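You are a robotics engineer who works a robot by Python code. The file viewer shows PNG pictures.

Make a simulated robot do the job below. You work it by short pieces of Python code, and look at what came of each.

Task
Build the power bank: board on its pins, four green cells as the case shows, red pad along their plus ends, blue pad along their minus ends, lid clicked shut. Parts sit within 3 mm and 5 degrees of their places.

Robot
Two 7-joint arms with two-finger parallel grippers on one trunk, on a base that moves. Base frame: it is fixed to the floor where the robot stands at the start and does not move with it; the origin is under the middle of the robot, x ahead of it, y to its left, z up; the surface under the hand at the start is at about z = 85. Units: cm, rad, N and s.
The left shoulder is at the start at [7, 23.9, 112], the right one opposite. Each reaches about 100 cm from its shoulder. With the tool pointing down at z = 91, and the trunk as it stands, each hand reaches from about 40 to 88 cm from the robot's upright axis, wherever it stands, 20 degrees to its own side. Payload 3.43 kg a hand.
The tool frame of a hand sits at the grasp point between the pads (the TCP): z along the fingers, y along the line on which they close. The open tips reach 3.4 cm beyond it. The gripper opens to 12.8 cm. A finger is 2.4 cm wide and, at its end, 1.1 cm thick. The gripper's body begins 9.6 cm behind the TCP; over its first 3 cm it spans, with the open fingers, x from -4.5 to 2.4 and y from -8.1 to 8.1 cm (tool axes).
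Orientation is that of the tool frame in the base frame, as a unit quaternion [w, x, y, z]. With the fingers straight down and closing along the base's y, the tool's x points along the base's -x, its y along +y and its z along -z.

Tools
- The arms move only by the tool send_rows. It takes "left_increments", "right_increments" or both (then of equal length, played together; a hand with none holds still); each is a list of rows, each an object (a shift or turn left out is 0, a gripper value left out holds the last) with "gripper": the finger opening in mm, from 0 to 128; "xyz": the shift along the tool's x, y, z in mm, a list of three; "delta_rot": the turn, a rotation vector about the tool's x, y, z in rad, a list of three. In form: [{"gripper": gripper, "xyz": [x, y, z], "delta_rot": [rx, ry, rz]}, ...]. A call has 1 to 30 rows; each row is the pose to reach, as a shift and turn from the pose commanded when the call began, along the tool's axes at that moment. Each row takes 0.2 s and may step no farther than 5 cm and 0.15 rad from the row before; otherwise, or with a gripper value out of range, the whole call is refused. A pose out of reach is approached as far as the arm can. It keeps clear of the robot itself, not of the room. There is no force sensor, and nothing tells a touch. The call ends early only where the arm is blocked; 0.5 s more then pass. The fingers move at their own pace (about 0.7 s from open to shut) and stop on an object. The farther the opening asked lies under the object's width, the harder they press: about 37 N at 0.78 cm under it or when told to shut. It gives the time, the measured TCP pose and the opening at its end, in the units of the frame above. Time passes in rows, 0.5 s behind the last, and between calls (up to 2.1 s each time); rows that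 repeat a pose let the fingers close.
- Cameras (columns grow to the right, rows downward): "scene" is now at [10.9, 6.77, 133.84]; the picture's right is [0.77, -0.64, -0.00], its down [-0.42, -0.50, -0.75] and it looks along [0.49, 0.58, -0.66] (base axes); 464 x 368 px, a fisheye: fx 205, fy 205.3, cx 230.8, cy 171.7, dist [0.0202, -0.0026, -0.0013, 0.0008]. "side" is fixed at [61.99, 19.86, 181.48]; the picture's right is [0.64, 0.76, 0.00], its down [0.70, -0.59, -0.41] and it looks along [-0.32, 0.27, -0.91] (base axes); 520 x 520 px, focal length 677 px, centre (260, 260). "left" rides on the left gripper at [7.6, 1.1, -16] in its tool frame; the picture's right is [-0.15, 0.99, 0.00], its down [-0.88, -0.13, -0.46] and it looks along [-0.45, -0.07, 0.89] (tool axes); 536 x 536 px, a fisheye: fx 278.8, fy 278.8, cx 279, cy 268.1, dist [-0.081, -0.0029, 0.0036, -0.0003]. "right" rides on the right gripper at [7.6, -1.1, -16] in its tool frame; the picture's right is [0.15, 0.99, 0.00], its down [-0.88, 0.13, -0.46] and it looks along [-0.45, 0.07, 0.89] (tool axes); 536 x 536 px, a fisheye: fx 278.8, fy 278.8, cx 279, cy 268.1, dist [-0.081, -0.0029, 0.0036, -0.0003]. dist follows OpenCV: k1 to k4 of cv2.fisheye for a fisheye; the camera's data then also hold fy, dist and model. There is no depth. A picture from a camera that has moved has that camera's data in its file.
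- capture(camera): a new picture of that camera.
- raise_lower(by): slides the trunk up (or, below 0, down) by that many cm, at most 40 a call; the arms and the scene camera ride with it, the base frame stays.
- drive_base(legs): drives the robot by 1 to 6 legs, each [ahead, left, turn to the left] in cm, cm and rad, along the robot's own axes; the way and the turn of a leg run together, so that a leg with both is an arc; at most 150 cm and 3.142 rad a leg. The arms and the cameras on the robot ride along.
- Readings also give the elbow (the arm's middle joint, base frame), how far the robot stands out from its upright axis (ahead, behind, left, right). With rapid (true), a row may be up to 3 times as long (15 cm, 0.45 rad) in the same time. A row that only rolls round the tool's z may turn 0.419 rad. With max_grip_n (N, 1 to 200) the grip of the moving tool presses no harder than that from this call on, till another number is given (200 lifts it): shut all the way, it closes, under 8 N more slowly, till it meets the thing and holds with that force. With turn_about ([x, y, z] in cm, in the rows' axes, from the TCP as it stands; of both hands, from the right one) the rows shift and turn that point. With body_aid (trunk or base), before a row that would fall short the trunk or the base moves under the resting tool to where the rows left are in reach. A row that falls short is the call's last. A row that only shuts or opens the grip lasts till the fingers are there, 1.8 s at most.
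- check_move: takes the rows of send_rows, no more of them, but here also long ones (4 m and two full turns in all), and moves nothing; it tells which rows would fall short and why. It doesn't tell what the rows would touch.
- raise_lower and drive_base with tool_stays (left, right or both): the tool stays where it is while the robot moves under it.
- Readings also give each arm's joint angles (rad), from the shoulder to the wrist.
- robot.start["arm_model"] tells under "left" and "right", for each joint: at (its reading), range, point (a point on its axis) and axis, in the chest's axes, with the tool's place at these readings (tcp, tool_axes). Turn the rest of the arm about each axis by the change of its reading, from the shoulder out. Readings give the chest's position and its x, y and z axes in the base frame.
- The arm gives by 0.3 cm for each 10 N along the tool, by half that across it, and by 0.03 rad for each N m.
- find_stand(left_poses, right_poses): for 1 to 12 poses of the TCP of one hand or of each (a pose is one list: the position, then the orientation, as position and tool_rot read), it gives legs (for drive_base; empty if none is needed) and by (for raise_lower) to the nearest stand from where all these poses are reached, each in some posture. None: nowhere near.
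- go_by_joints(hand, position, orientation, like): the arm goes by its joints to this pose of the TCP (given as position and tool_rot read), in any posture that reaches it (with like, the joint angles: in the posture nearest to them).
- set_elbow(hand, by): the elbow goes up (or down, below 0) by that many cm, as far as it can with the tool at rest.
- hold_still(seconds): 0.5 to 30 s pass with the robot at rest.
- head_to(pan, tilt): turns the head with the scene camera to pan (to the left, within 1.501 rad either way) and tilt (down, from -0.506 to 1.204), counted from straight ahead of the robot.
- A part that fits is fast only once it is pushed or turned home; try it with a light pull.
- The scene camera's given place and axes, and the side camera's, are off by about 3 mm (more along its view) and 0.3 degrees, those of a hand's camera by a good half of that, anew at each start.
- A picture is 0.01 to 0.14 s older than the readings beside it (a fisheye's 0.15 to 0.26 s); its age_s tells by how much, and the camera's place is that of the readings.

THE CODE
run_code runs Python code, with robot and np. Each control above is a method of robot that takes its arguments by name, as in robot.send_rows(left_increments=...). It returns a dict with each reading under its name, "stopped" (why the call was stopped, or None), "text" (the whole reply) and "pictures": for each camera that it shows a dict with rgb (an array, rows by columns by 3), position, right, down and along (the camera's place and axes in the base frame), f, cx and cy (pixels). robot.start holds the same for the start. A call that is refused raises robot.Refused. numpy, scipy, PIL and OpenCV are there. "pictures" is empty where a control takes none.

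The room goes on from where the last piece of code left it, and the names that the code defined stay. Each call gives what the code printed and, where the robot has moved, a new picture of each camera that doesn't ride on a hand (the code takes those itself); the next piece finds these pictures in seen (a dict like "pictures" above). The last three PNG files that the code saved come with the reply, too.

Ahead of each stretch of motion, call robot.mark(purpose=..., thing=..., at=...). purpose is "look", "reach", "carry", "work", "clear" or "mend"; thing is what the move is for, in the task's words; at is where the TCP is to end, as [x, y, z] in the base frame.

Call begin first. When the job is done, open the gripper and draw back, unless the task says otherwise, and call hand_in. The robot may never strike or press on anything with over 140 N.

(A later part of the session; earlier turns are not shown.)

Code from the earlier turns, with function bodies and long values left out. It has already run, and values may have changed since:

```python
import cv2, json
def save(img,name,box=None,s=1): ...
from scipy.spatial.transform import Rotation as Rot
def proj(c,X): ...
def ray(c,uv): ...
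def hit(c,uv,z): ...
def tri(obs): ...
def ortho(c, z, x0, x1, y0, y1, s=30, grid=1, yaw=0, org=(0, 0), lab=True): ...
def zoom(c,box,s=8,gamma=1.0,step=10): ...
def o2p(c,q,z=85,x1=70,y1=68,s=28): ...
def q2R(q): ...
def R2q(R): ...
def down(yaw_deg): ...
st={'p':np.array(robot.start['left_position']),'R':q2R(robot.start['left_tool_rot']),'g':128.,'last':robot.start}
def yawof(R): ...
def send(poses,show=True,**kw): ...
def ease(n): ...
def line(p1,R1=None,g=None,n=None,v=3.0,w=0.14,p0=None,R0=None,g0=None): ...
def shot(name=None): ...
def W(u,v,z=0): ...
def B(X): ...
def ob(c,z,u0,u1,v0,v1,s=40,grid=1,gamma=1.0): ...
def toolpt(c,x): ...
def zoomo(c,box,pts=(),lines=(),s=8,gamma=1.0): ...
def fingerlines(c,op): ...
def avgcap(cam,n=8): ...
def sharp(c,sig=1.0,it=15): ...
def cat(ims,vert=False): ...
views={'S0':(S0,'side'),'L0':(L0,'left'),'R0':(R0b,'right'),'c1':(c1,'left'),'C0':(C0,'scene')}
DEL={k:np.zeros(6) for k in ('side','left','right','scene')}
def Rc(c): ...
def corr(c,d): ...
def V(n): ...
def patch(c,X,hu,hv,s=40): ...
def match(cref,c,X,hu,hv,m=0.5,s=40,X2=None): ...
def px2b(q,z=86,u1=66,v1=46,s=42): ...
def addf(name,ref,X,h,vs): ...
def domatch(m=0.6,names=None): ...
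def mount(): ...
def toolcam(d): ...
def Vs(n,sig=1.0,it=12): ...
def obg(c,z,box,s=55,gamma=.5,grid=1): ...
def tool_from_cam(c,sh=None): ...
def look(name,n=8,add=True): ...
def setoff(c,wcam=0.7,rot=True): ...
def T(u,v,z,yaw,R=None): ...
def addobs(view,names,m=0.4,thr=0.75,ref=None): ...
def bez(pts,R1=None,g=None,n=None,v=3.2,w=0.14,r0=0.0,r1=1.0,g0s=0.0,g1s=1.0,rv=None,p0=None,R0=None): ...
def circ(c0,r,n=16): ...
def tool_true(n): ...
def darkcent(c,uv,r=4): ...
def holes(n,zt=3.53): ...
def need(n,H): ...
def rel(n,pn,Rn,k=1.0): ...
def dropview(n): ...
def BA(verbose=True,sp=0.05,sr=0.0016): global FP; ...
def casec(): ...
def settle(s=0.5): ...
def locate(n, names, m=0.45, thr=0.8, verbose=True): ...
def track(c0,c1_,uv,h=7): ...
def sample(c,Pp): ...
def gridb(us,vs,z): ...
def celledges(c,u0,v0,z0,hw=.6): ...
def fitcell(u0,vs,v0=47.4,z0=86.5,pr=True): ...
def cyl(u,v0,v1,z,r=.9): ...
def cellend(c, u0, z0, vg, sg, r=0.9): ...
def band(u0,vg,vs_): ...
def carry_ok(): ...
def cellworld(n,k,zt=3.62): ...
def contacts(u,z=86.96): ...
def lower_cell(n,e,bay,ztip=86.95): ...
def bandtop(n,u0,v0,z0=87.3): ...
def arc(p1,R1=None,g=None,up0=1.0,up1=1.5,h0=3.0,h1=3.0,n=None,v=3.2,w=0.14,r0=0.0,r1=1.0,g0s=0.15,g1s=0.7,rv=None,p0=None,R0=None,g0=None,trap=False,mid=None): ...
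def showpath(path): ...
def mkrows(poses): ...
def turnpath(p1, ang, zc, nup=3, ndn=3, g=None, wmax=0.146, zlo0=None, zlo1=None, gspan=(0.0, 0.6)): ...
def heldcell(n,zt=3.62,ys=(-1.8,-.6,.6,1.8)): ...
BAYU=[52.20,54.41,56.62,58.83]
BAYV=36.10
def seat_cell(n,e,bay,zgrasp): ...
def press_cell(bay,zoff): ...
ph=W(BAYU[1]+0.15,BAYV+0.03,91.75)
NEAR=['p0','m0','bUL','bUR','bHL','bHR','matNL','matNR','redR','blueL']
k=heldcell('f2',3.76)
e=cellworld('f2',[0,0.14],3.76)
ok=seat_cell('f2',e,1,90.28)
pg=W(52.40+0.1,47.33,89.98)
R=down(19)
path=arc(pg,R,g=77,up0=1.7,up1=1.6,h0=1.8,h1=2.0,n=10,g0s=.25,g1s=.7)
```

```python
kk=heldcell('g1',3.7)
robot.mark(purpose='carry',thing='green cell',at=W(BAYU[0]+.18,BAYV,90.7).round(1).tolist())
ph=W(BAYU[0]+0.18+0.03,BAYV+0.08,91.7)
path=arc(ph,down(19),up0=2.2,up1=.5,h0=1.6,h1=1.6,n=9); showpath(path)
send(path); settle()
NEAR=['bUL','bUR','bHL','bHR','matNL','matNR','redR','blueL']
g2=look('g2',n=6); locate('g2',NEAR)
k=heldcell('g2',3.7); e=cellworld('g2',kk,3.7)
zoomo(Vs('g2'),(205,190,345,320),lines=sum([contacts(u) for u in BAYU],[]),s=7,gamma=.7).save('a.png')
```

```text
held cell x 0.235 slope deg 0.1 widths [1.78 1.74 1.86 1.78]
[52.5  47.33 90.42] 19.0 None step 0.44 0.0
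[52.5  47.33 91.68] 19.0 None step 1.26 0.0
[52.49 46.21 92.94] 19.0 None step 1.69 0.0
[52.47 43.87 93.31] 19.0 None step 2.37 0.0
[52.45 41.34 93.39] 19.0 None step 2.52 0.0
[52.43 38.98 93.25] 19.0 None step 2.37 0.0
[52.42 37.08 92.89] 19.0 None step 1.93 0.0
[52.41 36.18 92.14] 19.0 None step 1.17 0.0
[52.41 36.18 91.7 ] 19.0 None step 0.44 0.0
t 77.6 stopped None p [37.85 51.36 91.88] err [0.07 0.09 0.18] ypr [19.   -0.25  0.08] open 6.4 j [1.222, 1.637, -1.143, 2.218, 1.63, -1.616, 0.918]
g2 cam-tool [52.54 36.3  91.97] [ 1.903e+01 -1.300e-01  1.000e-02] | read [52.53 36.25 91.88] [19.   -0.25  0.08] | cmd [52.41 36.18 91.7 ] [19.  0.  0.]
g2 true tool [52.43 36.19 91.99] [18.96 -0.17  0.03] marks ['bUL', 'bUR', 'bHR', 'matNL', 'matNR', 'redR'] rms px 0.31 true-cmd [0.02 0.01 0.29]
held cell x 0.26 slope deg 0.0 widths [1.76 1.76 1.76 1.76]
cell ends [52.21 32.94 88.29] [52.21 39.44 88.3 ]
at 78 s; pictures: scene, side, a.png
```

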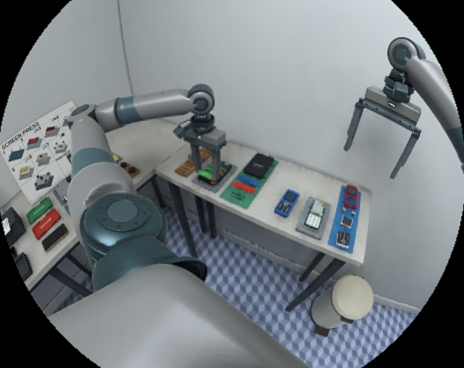

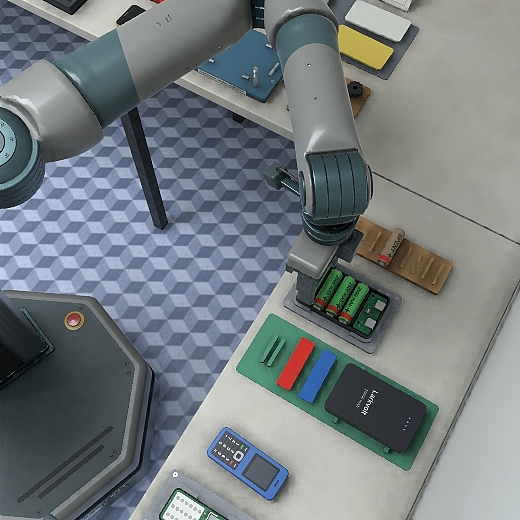

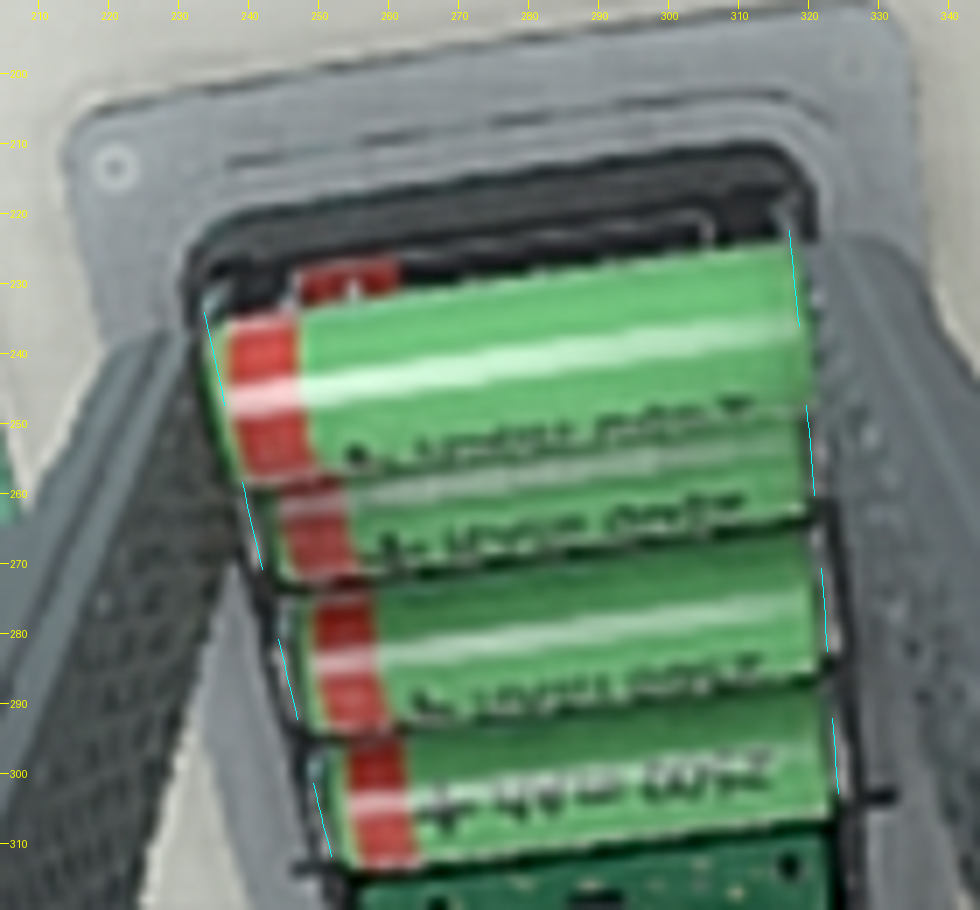

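```python
e=cellworld('g2',[0,0.17],3.7)
ok=seat_cell('g2',e,0,90.25)
if ok: press_cell(0,0.2)
g3=look('g3',n=4); locate('g3',NEAR)
zoomo(Vs('g3'),(205,190,345,320),s=7,gamma=.7).save('a.png')
```

```text
cell ends [52.27 32.94 88.29] [52.28 39.44 88.3 ]
shift [-0.08 -0.09  0.  ] turn 0.04
t 79.4 stopped None p [37.81 51.17 90.76] err [0.08 0.01 0.42] ypr [19.   -0.49  0.15] open 6.4 j [1.201, 1.641, -1.161, 2.229, 1.604, -1.583, 0.925]
stop expected 90.78 at [52.41 36.07 90.76]
t 83.0 stopped None p [37.72 51.01 90.9 ] err [-0.01 -0.15  0.94] ypr [19.11 -0.58  0.02] open 4.0 j [1.192, 1.641, -1.152, 2.224, 1.607, -1.581, 0.922]
pressed to [52.27 35.95 90.9 ]
g3 cam-tool [52.25 35.88 90.93] [19.01 -0.44  0.05] | read [52.27 35.95 90.9 ] [19.11 -0.58  0.02] | cmd [52.33 36.09 89.96] [19.02  0.    0.  ]
g3 true tool [52.25 35.99 90.95] [19.08 -0.49  0.02] marks ['bHR', 'matNL', 'matNR', 'redR'] rms px 0.31 true-cmd [-0.09 -0.1   0.99]
at 83 s; pictures: scene, side, a.png
```

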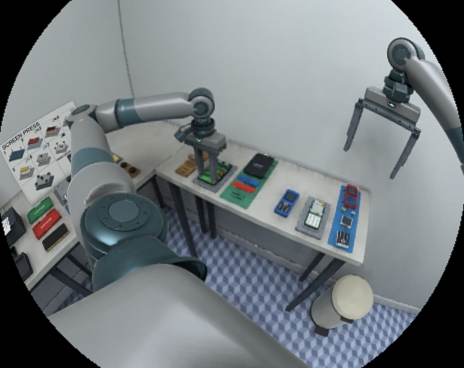

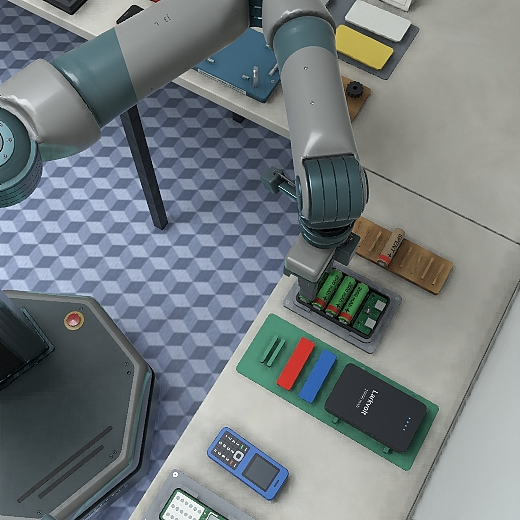

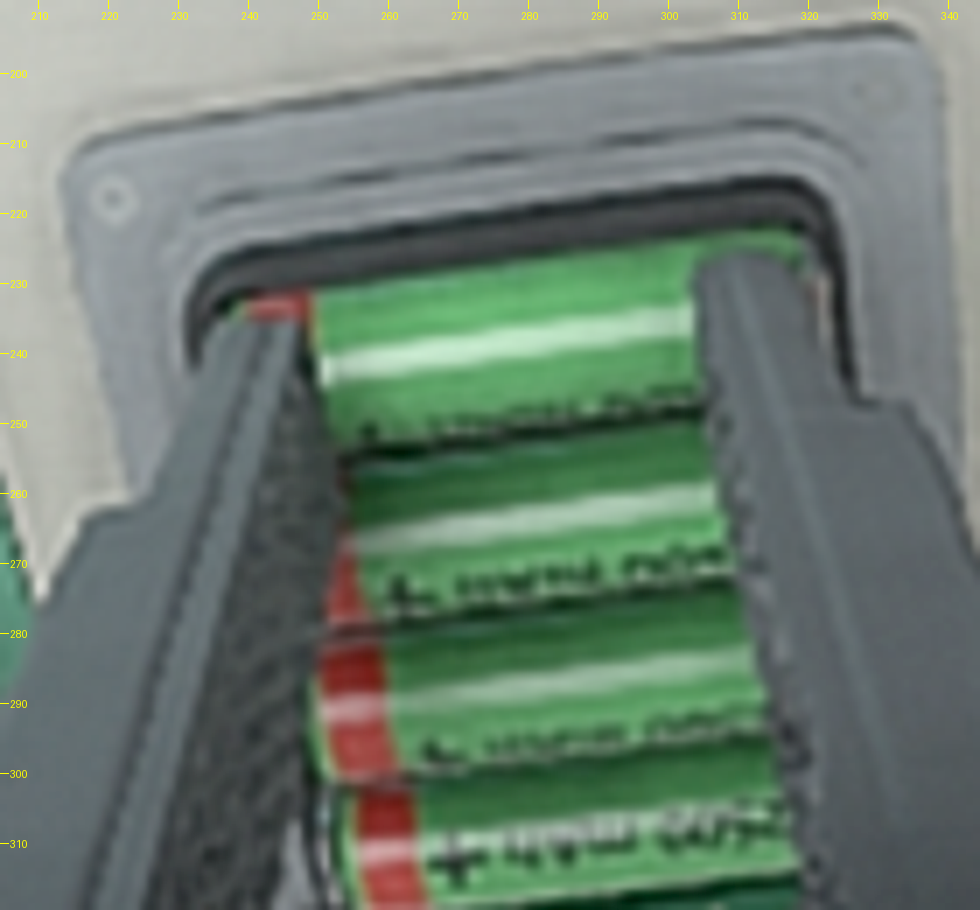

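```python
box=(53.5,61.5,18.8,29)
ims=[ob(Vs(n),85.82,*box,s=60,gamma=.8,grid=1) for n in ('e2','g2','d1','c1')]
cat([cat(ims[:2]),cat(ims[2:])],True).save('a.png')
box=(60.5,77,18,30)
ims=[ob(Vs(n) if n[0]!='S' else V(n),87.2,*box,s=38,gamma=.55,grid=1) for n in ('e2','d1','S4','f1','c7','R0')]
cat([cat(ims[:3]),cat(ims[3:])],True).save('b.png')
for n in ('e2','g2','d1','c1','f1','c7'): print(n,B(V(n)['position']).round(1))
```

```text
e2 [ 64.5  34.8 107.8]
g2 [ 44.5  37.4 108.1]
d1 [ 58.9  48.8 107.6]
c1 [ 43.9  25.  110.1]
f1 [ 63.7  46.2 106.4]
c7 [ 54.6  37.3 106.8]
at 83 s; pictures: a.png, b.png
```

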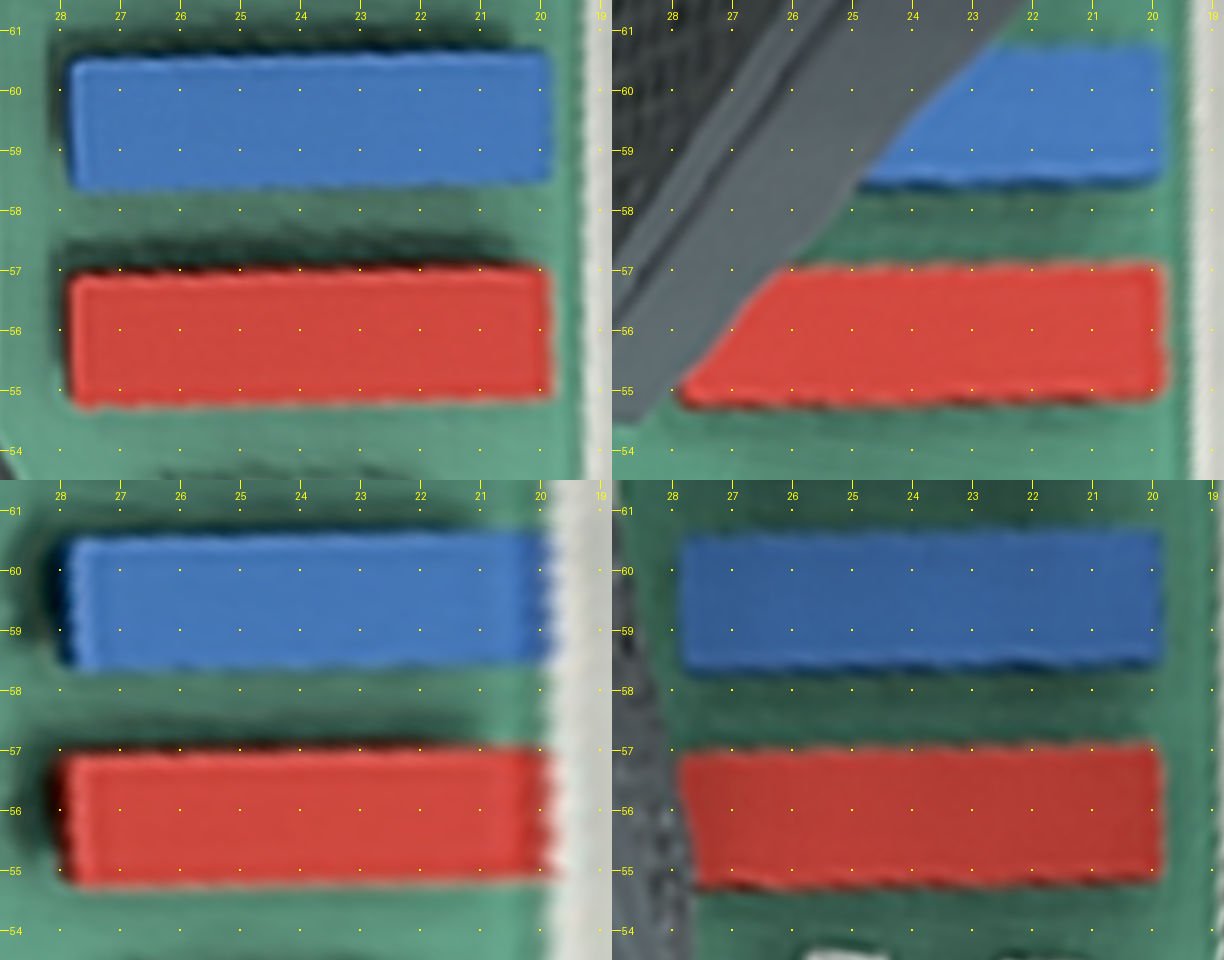

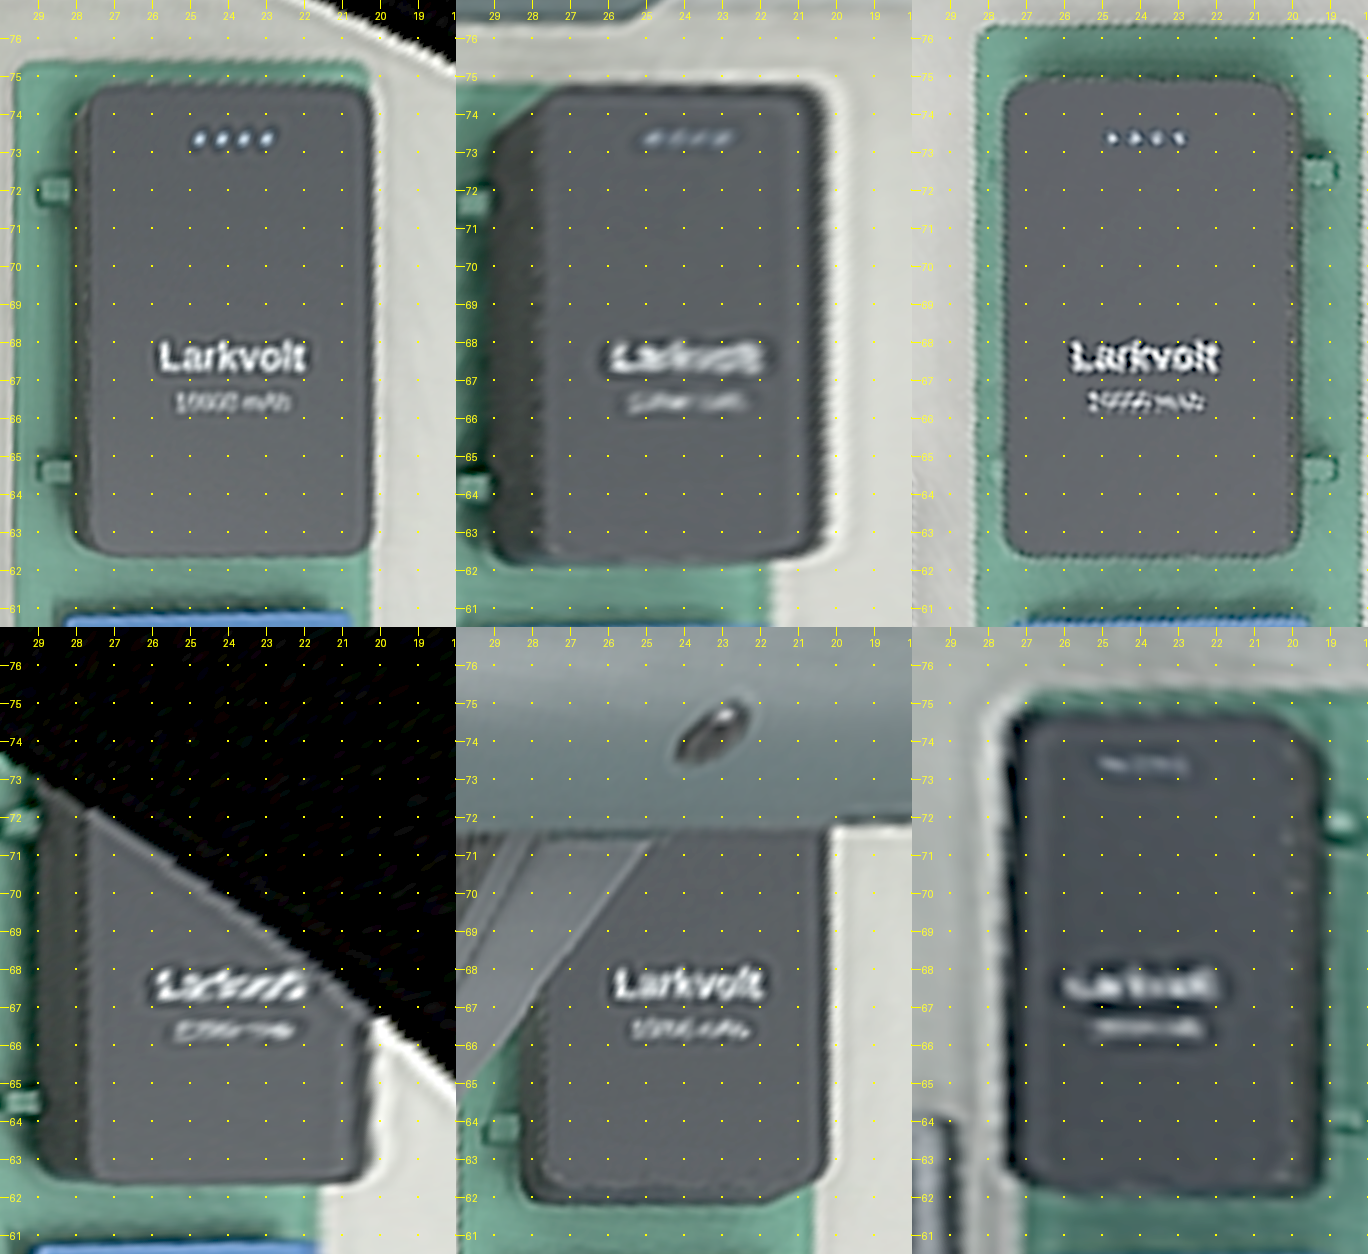

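```python
robot.mark(purpose='reach',thing='red pad',at=W(55.92,23.83,89.05).round(1).tolist())
pg=W(55.92+0.06,23.83+0.08,89.04-0.16); R=down(20.1)
path=arc(pg,R,g=93,up0=1.7,up1=1.8,h0=1.8,h1=3.2,n=11,g0s=.3,g1s=.7); showpath(path)
send(path); settle()
h1=look('h1',n=6); locate('h1',['bHL','bHR','bUL','bUR','matNL','matNR','redR','blueL','blueR','logo','dpad'])
zoomo(Vs('h1'),(190,190,360,300),s=7,gamma=.8).save('a.png')
views['S5']=(avgcap('side',4),'side')
for u in BAYU: band(u,33.5,['S5','h1','g1'] if u>53 else ['S5','h1'])
cat([ob(Vs('h1'),87.35,50,65,31,42,s=55,gamma=.7),ob(V('S5'),87.35,50,65,31,42,s=55,gamma=.7)]).save('b.png')
```

```text
[52.33 36.09 90.31] 19.0 40 step 0.35 0.0
[52.33 36.09 91.35] 19.1 40 step 1.04 0.001
[52.61 35.16 92.45] 19.2 40 step 1.47 0.002
[53.2  33.19 92.88] 19.3 43 step 2.09 0.002
[53.89 30.91 93.05] 19.5 57 step 2.39 0.003
[54.6  28.52 92.96] 19.6 76 step 2.49 0.003
[55.28 26.26 92.57] 19.8 90 step 2.39 0.003
[55.82 24.44 91.72] 19.9 93 step 2.08 0.002
[55.98 23.91 90.27] 20.0 93 step 1.56 0.002
[55.98 23.91 89.23] 20.1 93 step 1.04 0.001
[55.98 23.91 88.88] 20.1 93 step 0.35 0.0
t 85.8 stopped None p [45.14 40.6  89.01] err [-0.01 -0.23  0.13] ypr [20.15 -0.13  0.09] open 9.29 j [1.251, 1.3, -1.194, 2.206, 1.538, -1.677, 1.241]
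h1 cam-tool [55.94 23.89 89.08] [ 2.025e+01  2.000e-02 -1.000e-02] | read [55.9  23.69 89.  ] [20.15 -0.13  0.09] | cmd [55.98 23.91 88.88] [20.1  0.   0. ]
h1 true tool [55.91 23.79 89.01] [ 2.033e+01 -3.000e-02  2.000e-02] marks ['bUL', 'matNL', 'matNR', 'redR', 'blueL', 'blueR', 'dpad'] rms px 0.29 true-cmd [-0.07 -0.12  0.13]
52.2 band v 35.62 top z 83.02 [-0. -0.]
54.41 band v 33.70 top z 87.57 [-0.31  0.29  0.03]
56.62 band v 33.66 top z 87.54 [-0.25  0.22  0.02]
58.83 band v 33.55 top z 87.41 [ 0.08 -0.08 -0.01]
at 86 s; pictures: scene, side, a.png, b.png
```

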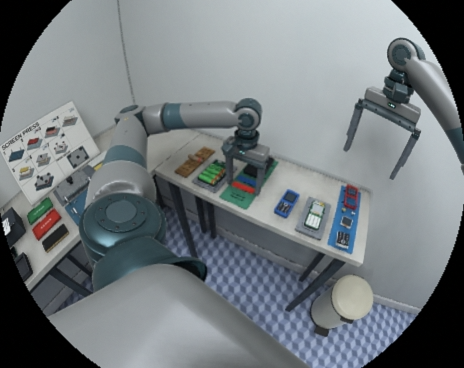

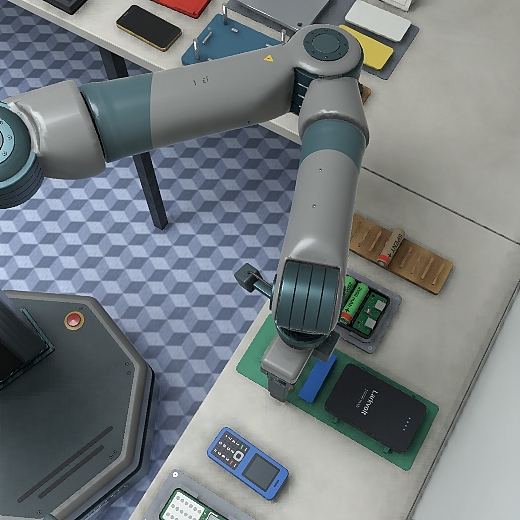

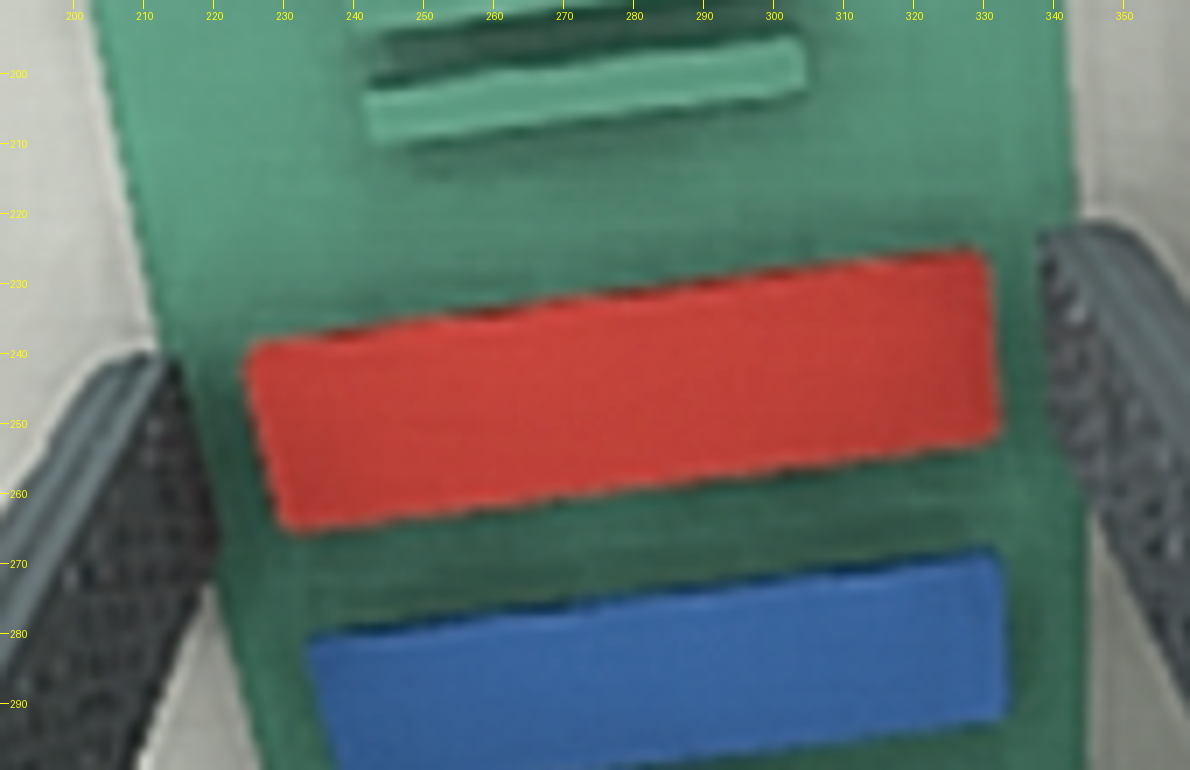

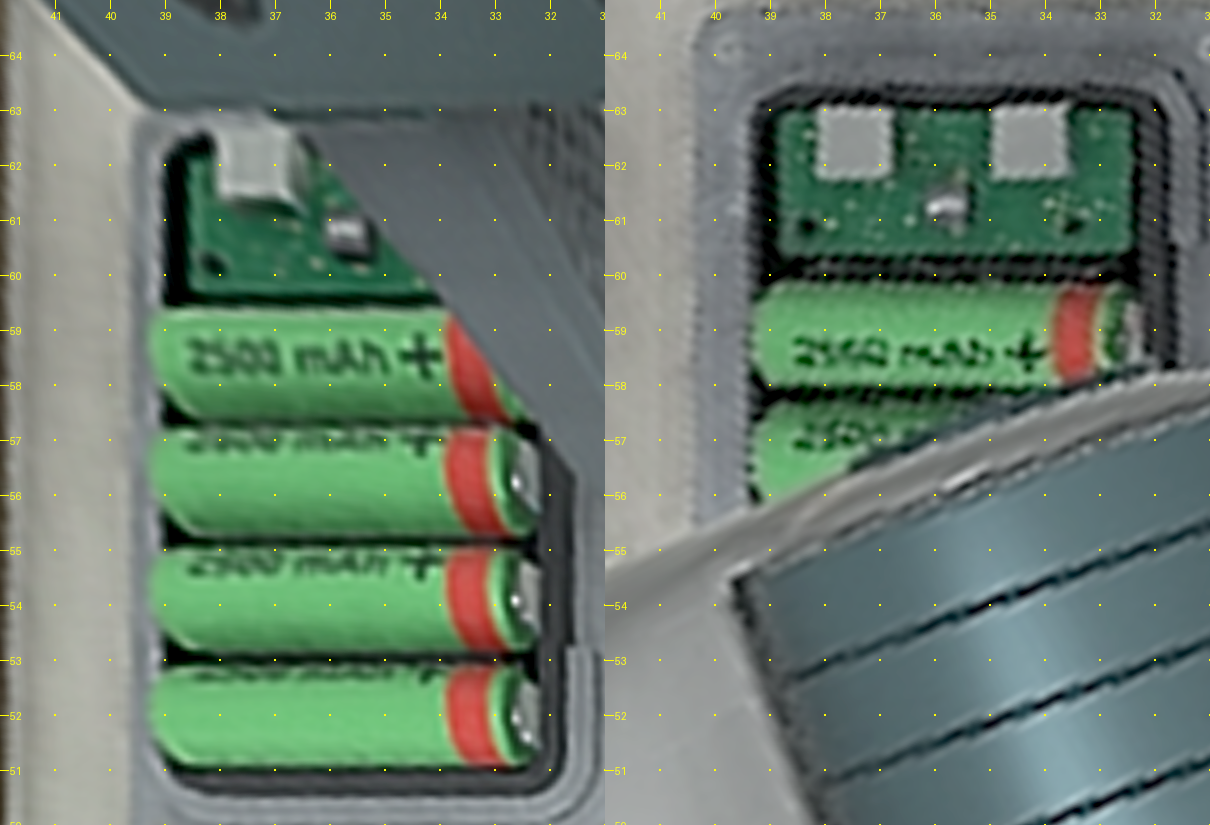

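```python
r=send([(st['cp'],st['cR'],72)],max_grip_n=15)
h2=look('h2',n=4,add=True)
assert 7.6<r['left_opening']<8.2
PADU=np.mean(BAYU)
robot.mark(purpose='carry',thing='red pad',at=W(PADU,BAYV-2.1,90.75).round(1).tolist())
ph=W(PADU+0.06,BAYV-2.1+0.1,91.3)
path=turnpath(ph,np.radians(-71.3-20.1),92.2,nup=3,ndn=1); showpath(path)
send(path); settle()
h3=look('h3',n=6); locate('h3',['bHL','bHR','bUL','bUR','matNL','matNR','blueL','blueR','logo'])
zoomo(Vs('h3'),(190,150,370,300),s=6,gamma=.8).save('a.png')
ob(Vs('h3'),87.35,49,65,30,42,s=60,gamma=.7).save('b.png')
```

```text
t 87.4 stopped None p [45.17 40.6  89.05] err [ 0.02 -0.23  0.17] ypr [20.39 -0.15  0.21] open 7.91 j [1.253, 1.299, -1.194, 2.208, 1.536, -1.679, 1.244]
h2 cam-tool [55.95 23.78 89.14] [20.27 -0.22  0.08] | read [55.93 23.68 89.05] [20.39 -0.15  0.21] | cmd [55.98 23.91 88.88] [20.1  0.   0. ]
[55.98 23.91 89.2 ] 20.1 None step 0.32 0.0
[55.98 23.91 90.03] 20.1 None step 0.83 0.0
[55.98 23.92 91.05] 20.1 None step 1.03 0.0
[55.97 24.19 91.88] 15.9 None step 0.87 0.073
[55.95 24.76 92.2 ] 7.6 None step 0.66 0.145
[55.91 25.62 92.2 ] -0.7 None step 0.85 0.145
[55.87 26.69 92.2 ] -9.0 None step 1.07 0.145
[55.82 27.91 92.2 ] -17.3 None step 1.22 0.145
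[55.77 29.2  92.2 ] -25.6 None step 1.29 0.145
[55.72 30.48 92.2 ] -33.9 None step 1.28 0.145
[55.67 31.66 92.2 ] -42.2 None step 1.19 0.145
[55.63 32.68 92.2 ] -50.5 None step 1.01 0.145
[55.6  33.45 92.2 ] -58.8 None step 0.77 0.145
[55.58 33.93 91.98] -67.1 None step 0.54 0.145
[55.58 34.1  91.52] -71.3 None step 0.48 0.073
[55.58 34.1  91.3 ] -71.3 None step 0.23 0.0
t 91.0 stopped None p [41.35 50.33 91.45] err [-0.1  -0.01  0.15] ypr [-7.12e+01 -3.00e-02  1.60e-01] open 7.91 j [1.201, 1.534, -1.114, 2.15, 1.602, -1.649, -0.63]
h3 cam-tool [55.73 33.98 91.58] [-7.115e+01  4.000e-02  5.000e-02] | read [55.47 34.13 91.44] [-7.104e+01  7.000e-02  9.000e-02] | cmd [55.58 34.1  91.3 ] [-71.3   0.    0. ]
h3 true tool [55.5  34.08 91.53] [-7.108e+01  3.000e-02  5.000e-02] marks ['bUL', 'bUR', 'blueL'] rms px 0.14 true-cmd [-0.07 -0.02  0.23]
at 91 s; pictures: scene, side, a.png, b.png
```

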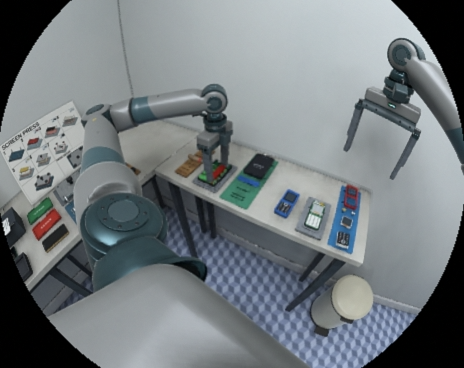

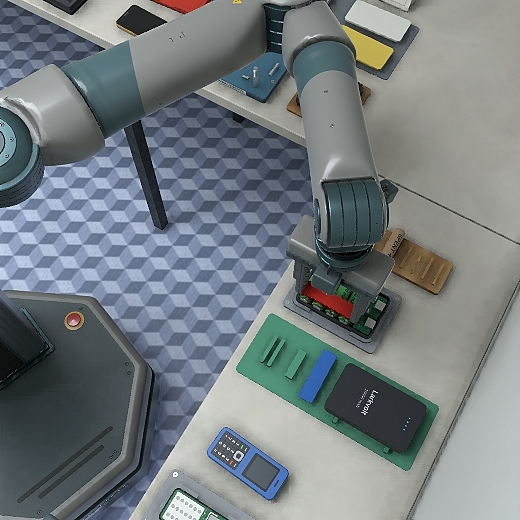

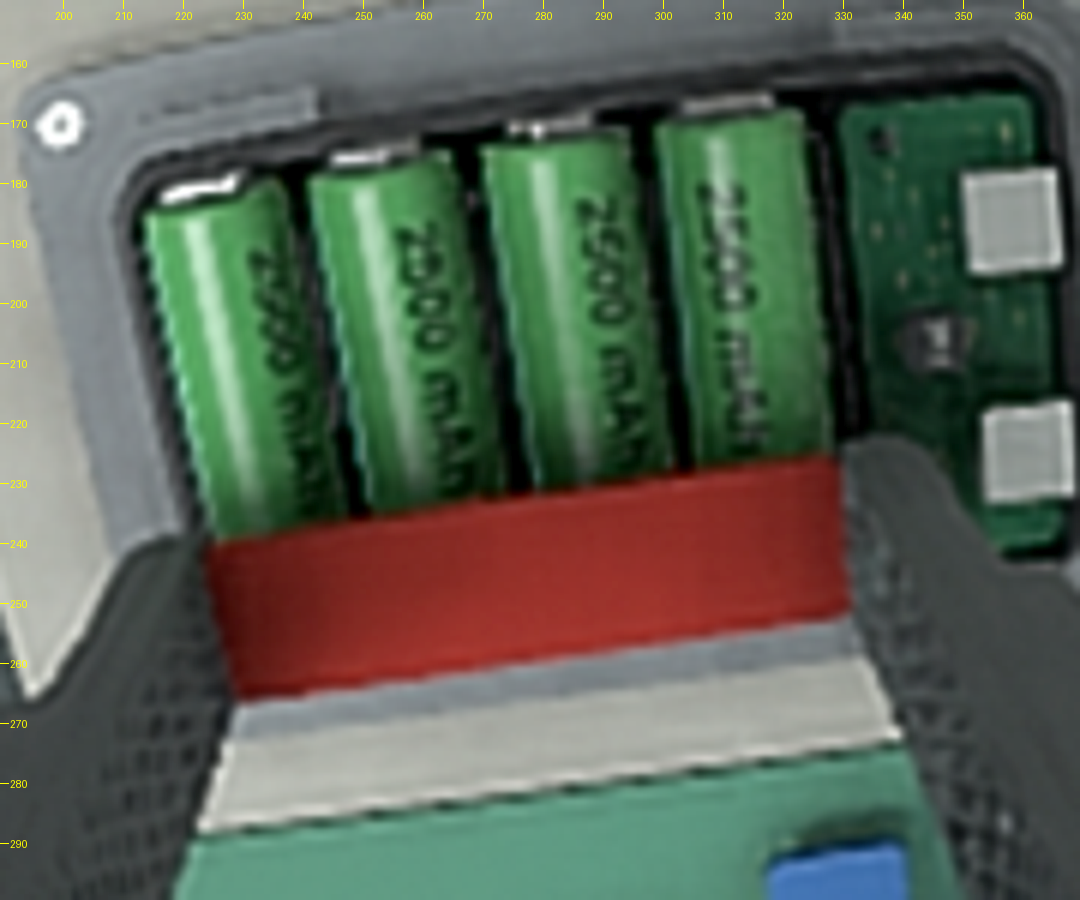

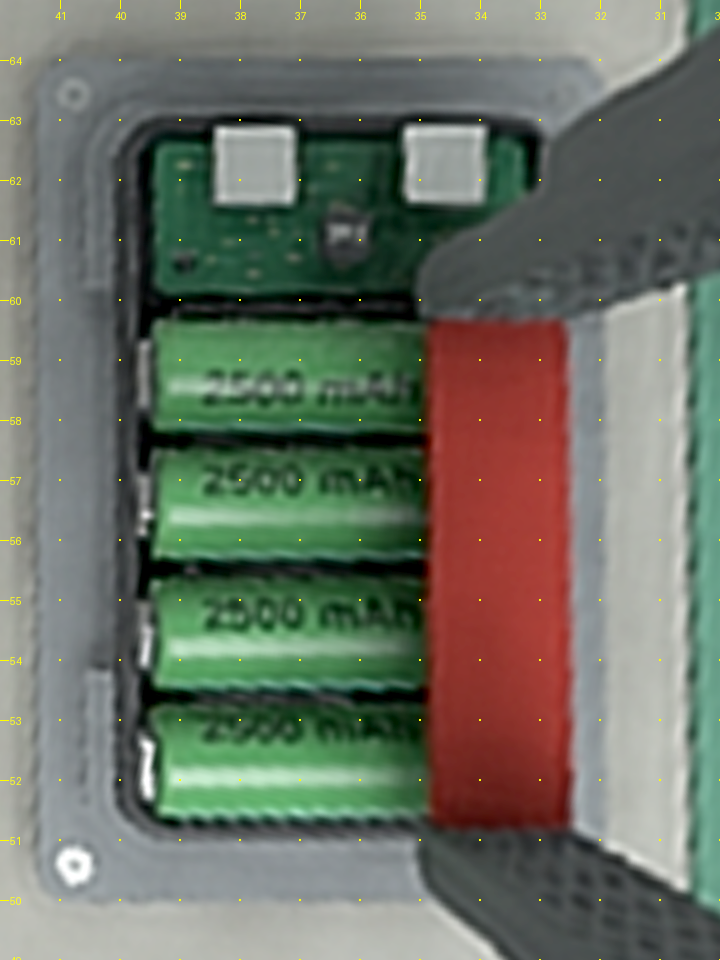

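```python
def heldpad(n,ch,zt=3.22):
    tc=toolcam(DEL['left']); tc['f32']=views[n][0]['f32']; xs=np.arange(-2,2,.02); out=[]
    def col(I): return I[...,ch]-I[...,1] if ch==0 else I[...,2]-.5*(I[...,0]+I[...,1])
    for y in (-3,-1.5,0,1.5,3):
        X,Y=np.meshgrid(xs,np.linspace(y-.3,y+.3,9),indexing='ij'); g=col(sample(tc,np.stack([X,Y,np.full_like(X,zt)],-1)).mean(1))
        d=np.gradient(cv2.GaussianBlur(g[:,None],(0,0),2)[:,0]); out.append((y,xs[np.argmax(np.where(xs<0,d,-9))],xs[np.argmin(np.where(xs>0,d,9))]))
    o=np.array(out); k=np.polyfit(o[:,0],o[:,1:].mean(1),1)
    ys=np.arange(-5,5,.02); Y,X=np.meshgrid(ys,np.linspace(-.6,.6,13),indexing='ij'); g=col(sample(tc,np.stack([X,Y,np.full_like(X,zt)],-1)).mean(1)); d=np.gradient(cv2.GaussianBlur(g[:,None],(0,0),2)[:,0])
    y0,y1=ys[np.argmax(d)],ys[np.argmin(d)]
    print('pad x',k[1].round(2),'slope',np.degrees(k[0]).round(2),'widths',(o[:,2]-o[:,1]).round(2),'y ends',round(y0,2),round(y1,2))
    p,R=tool_true(n); e=np.array([p+R.apply([k[1]+k[0]*y,y,zt]) for y in (y0,y1)]); print('pad ends',B(e[0]).round(2),B(e[1]).round(2)); return e
e=heldpad('h3',0)
for u in BAYU:
    c=V('h3'); us=np.arange(u-1.3,u+1.3,.02); I=sample(c,gridb(us,np.linspace(38.6,39.0,5),86.45)).mean(1); g=I[:,1]-.5*(I[:,0]+I[:,2]); d=np.gradient(cv2.GaussianBlur(g[:,None],(0,0),2)[:,0]); m=abs(us-u)<1.15
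    print(u,round((us[np.argmax(np.where(m&(us<u),d,-9))]+us[np.argmin(np.where(m&(us>u),d,9))])/2,2))
```

```text
pad x -0.02 slope 0.5 widths [2.28 2.28 2.28 2.26 2.26] y ends -4.06 4.0
pad ends [51.45 34.03 88.31] [59.51 34.09 88.32]
52.2 52.1
54.41 54.33
56.62 56.56
58.83 58.81
at 91 s; pictures: none, as the robot has not moved
```

```python
def lay_pad(n,e,vt,ut=55.49):
    p,R=tool_true(n); c=e.mean(0); d=W(ut,vt,0)-c; d[2]=0
    a=B(e[1])-B(e[0]); a=a*np.sign(a[0]); dy=-np.degrees(np.arctan2(a[1],a[0]))
    dz=87.55-c[2]-0.2
    pc=views[n][0]['cp']+d+[0,0,dz]; Rn=Rot.from_euler('z',0.7*dy,degrees=True)*views[n][0]['cR']
    pm=pc.copy(); pm[2]=st['cp'][2]-0.15; print('shift',B(d).round(2),round(dz,2),'turn',round(dy,2),'expect stop',round(p[2]+dz+.2,2))
    send([(pm,Rn,None)]+line(pc,Rn,n=3,p0=pm,R0=Rn)+[(pc,Rn,None),(pc,Rn,90)])
lay_pad('h3',e,34.0)
h4=look('h4',n=6); locate('h4',['bHL','bHR','bUL','bUR','blueL','blueR'])
ob(Vs('h4'),87.55,49,65,30,42,s=60,gamma=.7).save('b.png')
```

```text
shift [ 0.01 -0.06  0.  ] -0.96 turn -0.42 expect stop 90.77
t 93.1 stopped None p [41.36 50.16 90.34] err [-0.12 -0.12  0.  ] ypr [-71.61   0.2    0.28] open 9.02 j [1.182, 1.534, -1.126, 2.157, 1.58, -1.625, -0.63]
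h4 cam-tool [55.6  33.9  90.57] [-71.6    0.24   0.15] | read [55.44 33.96 90.34] [-71.61   0.2    0.28] | cmd [55.59 34.04 90.34] [-71.59   0.     0.  ]
h4 true tool [55.55 33.97 90.42] [-71.58   0.22   0.2 ] marks ['bHL', 'bUL', 'bUR', 'blueL'] rms px 0.34 true-cmd [-0.04 -0.07  0.09]
at 93 s; pictures: scene, side, b.png
```

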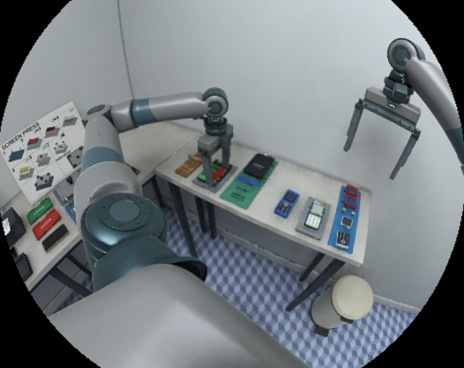

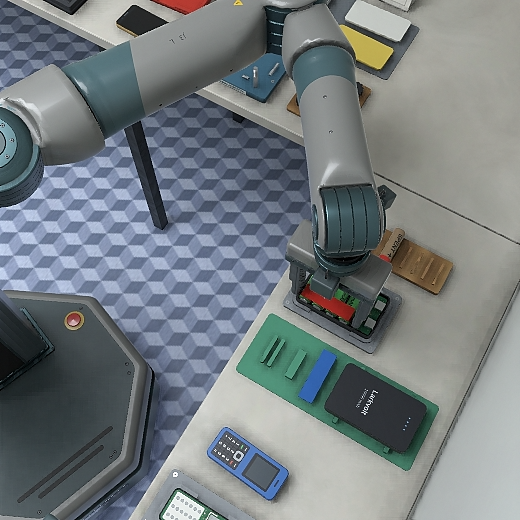

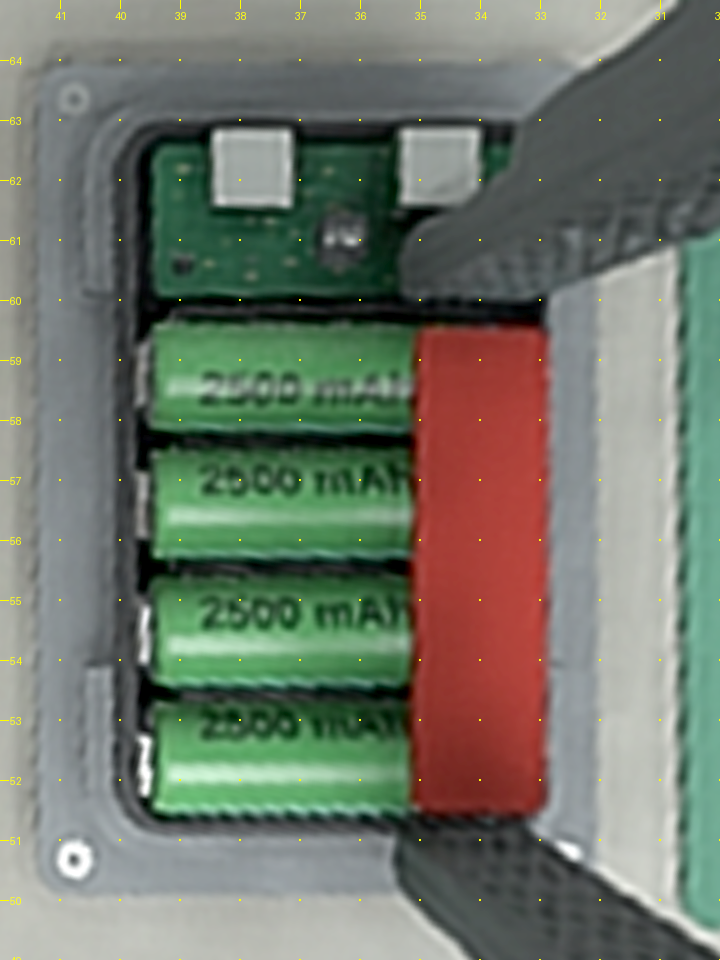

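```python
def press_pad(zoff,thing):
    robot.mark(purpose='work',thing=thing,at=[round(float(st['p'][0]),1),round(float(st['p'][1]),1),91.1])
    R=st['cR']; top=st['cp'].copy(); top[2]=91.65-zoff; low=top.copy(); low[2]=91.11-zoff-0.5
    rows=line(top,R,n=2)+[(top,R,40)]+line(low,R,n=3,p0=top,R0=R)+[(low,R,None)]
    send(rows,max_grip_n=200); print('pressed to',B(st['p']).round(2))
press_pad(0.1,'red pad')
h5=look('h5',n=6); locate('h5',['bHL','bHR','bUL','bUR','blueL','blueR'])
ob(Vs('h5'),87.55,49,65,30,42,s=60,gamma=.7).save('b.png')
```

```text
t 95.4 stopped None p [41.46 50.22 91.17] err [-0.02 -0.06  0.66] ypr [-71.61   0.29   0.21] open 4.0 j [1.185, 1.534, -1.11, 2.152, 1.592, -1.641, -0.634]
pressed to [55.55 33.99 91.17]
h5 cam-tool [55.48 34.12 91.25] [-71.64   0.29   0.15] | read [55.55 33.99 91.17] [-71.61   0.29   0.21] | cmd [55.59 34.04 90.51] [-71.59   0.     0.  ]
h5 true tool [55.41 34.05 91.2 ] [-71.63   0.29   0.15] marks ['bUL', 'bUR'] rms px 0.07 true-cmd [-0.18  0.01  0.69]
at 95 s; pictures: scene, side, b.png
```

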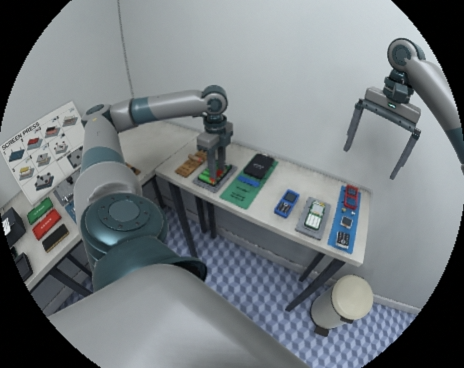

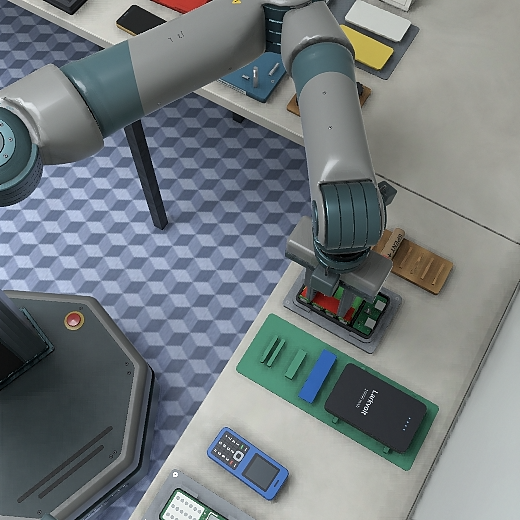

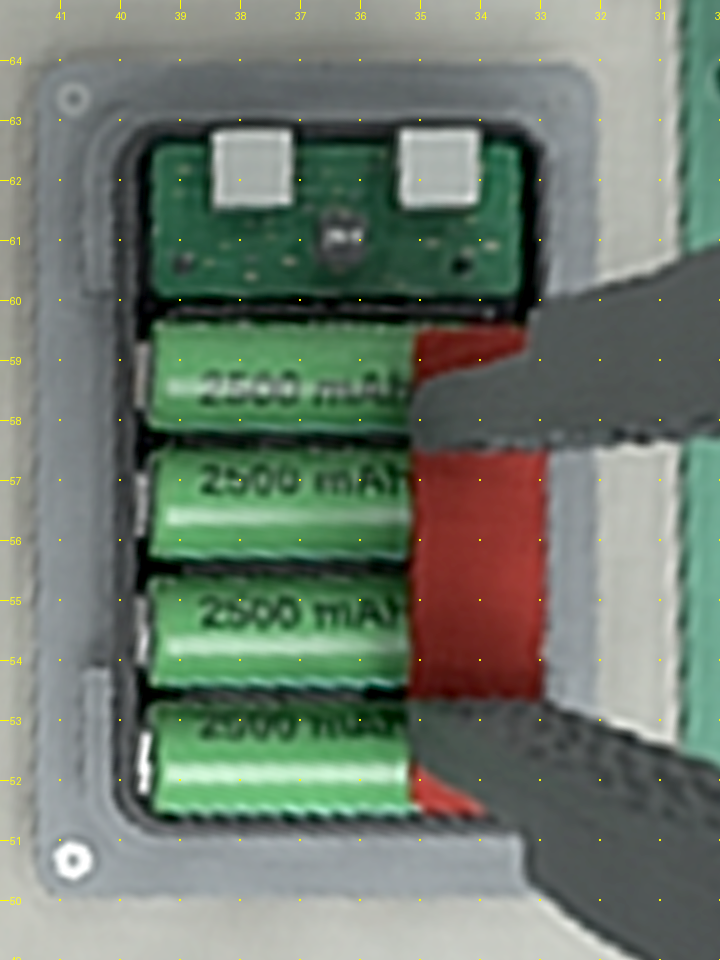

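```python
robot.mark(purpose='reach',thing='blue pad',at=W(59.5,23.83,89.05).round(1).tolist())
pg=W(59.5+0.06,23.83+0.12,88.88)
ang=np.radians(20.0-yawof(st['cR'])[0])
path=turnpath(pg,ang,92.3,nup=2,ndn=3,g=93,gspan=(0.1,0.7)); showpath(path)
r=send(path+[(path[-1][0],path[-1][1],72)],max_grip_n=15)
i1=look('i1',n=6); locate('i1',['bHL','bHR','bUL','bUR','matNL','matNR','logo','dpad'])
zoomo(Vs('i1'),(190,190,360,300),s=7,gamma=.8).save('a.png')
ob(Vs('i1'),87.55,49,65,30,42,s=60,gamma=.7).save('b.png')
```

```text
[55.59 34.04 90.77] -71.6 40 step 0.26 0.0
[55.6  34.02 91.4 ] -71.6 40 step 0.63 0.0
[55.7  33.76 92.04] -67.4 40 step 0.69 0.073
[55.92 33.19 92.3 ] -59.1 42 step 0.67 0.145
[56.25 32.35 92.3 ] -50.8 48 step 0.91 0.145
[56.67 31.29 92.3 ] -42.5 57 step 1.14 0.145
[57.15 30.08 92.3 ] -34.1 69 step 1.3 0.145
[57.65 28.8  92.3 ] -25.8 80 step 1.38 0.145
[58.15 27.53 92.3 ] -17.5 88 step 1.36 0.145
[58.61 26.36 92.3 ] -9.1 93 step 1.26 0.145
[59.01 25.36 92.3 ] -0.8 93 step 1.08 0.145
[59.31 24.59 92.3 ] 7.5 93 step 0.82 0.145
[59.5  24.11 91.97] 15.8 93 step 0.61 0.145
[59.56 23.95 91.12] 20.0 93 step 0.87 0.073
[59.56 23.95 90.06] 20.0 93 step 1.06 0.0
[59.56 23.95 89.21] 20.0 93 step 0.86 0.0
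[59.56 23.95 88.88] 20.0 93 step 0.33 0.0
t 100.5 stopped None p [48.46 42.   88.85] err [-0.06 -0.04 -0.03] ypr [20.15 -0.17  0.32] open 7.92 j [1.269, 1.257, -1.203, 2.096, 1.52, -1.686, 1.171]
i1 cam-tool [59.48 23.99 88.96] [20.17 -0.13  0.2 ] | read [59.49 23.93 88.85] [20.15 -0.17  0.32] | cmd [59.56 23.95 88.88] [20.  0.  0.]
i1 true tool [59.41 23.82 88.9 ] [20.31 -0.12  0.1 ] marks ['bHL', 'bHR', 'bUL', 'bUR', 'matNL', 'matNR', 'dpad'] rms px 0.22 true-cmd [-0.15 -0.13  0.02]
at 101 s; pictures: scene, side, a.png, b.png
```

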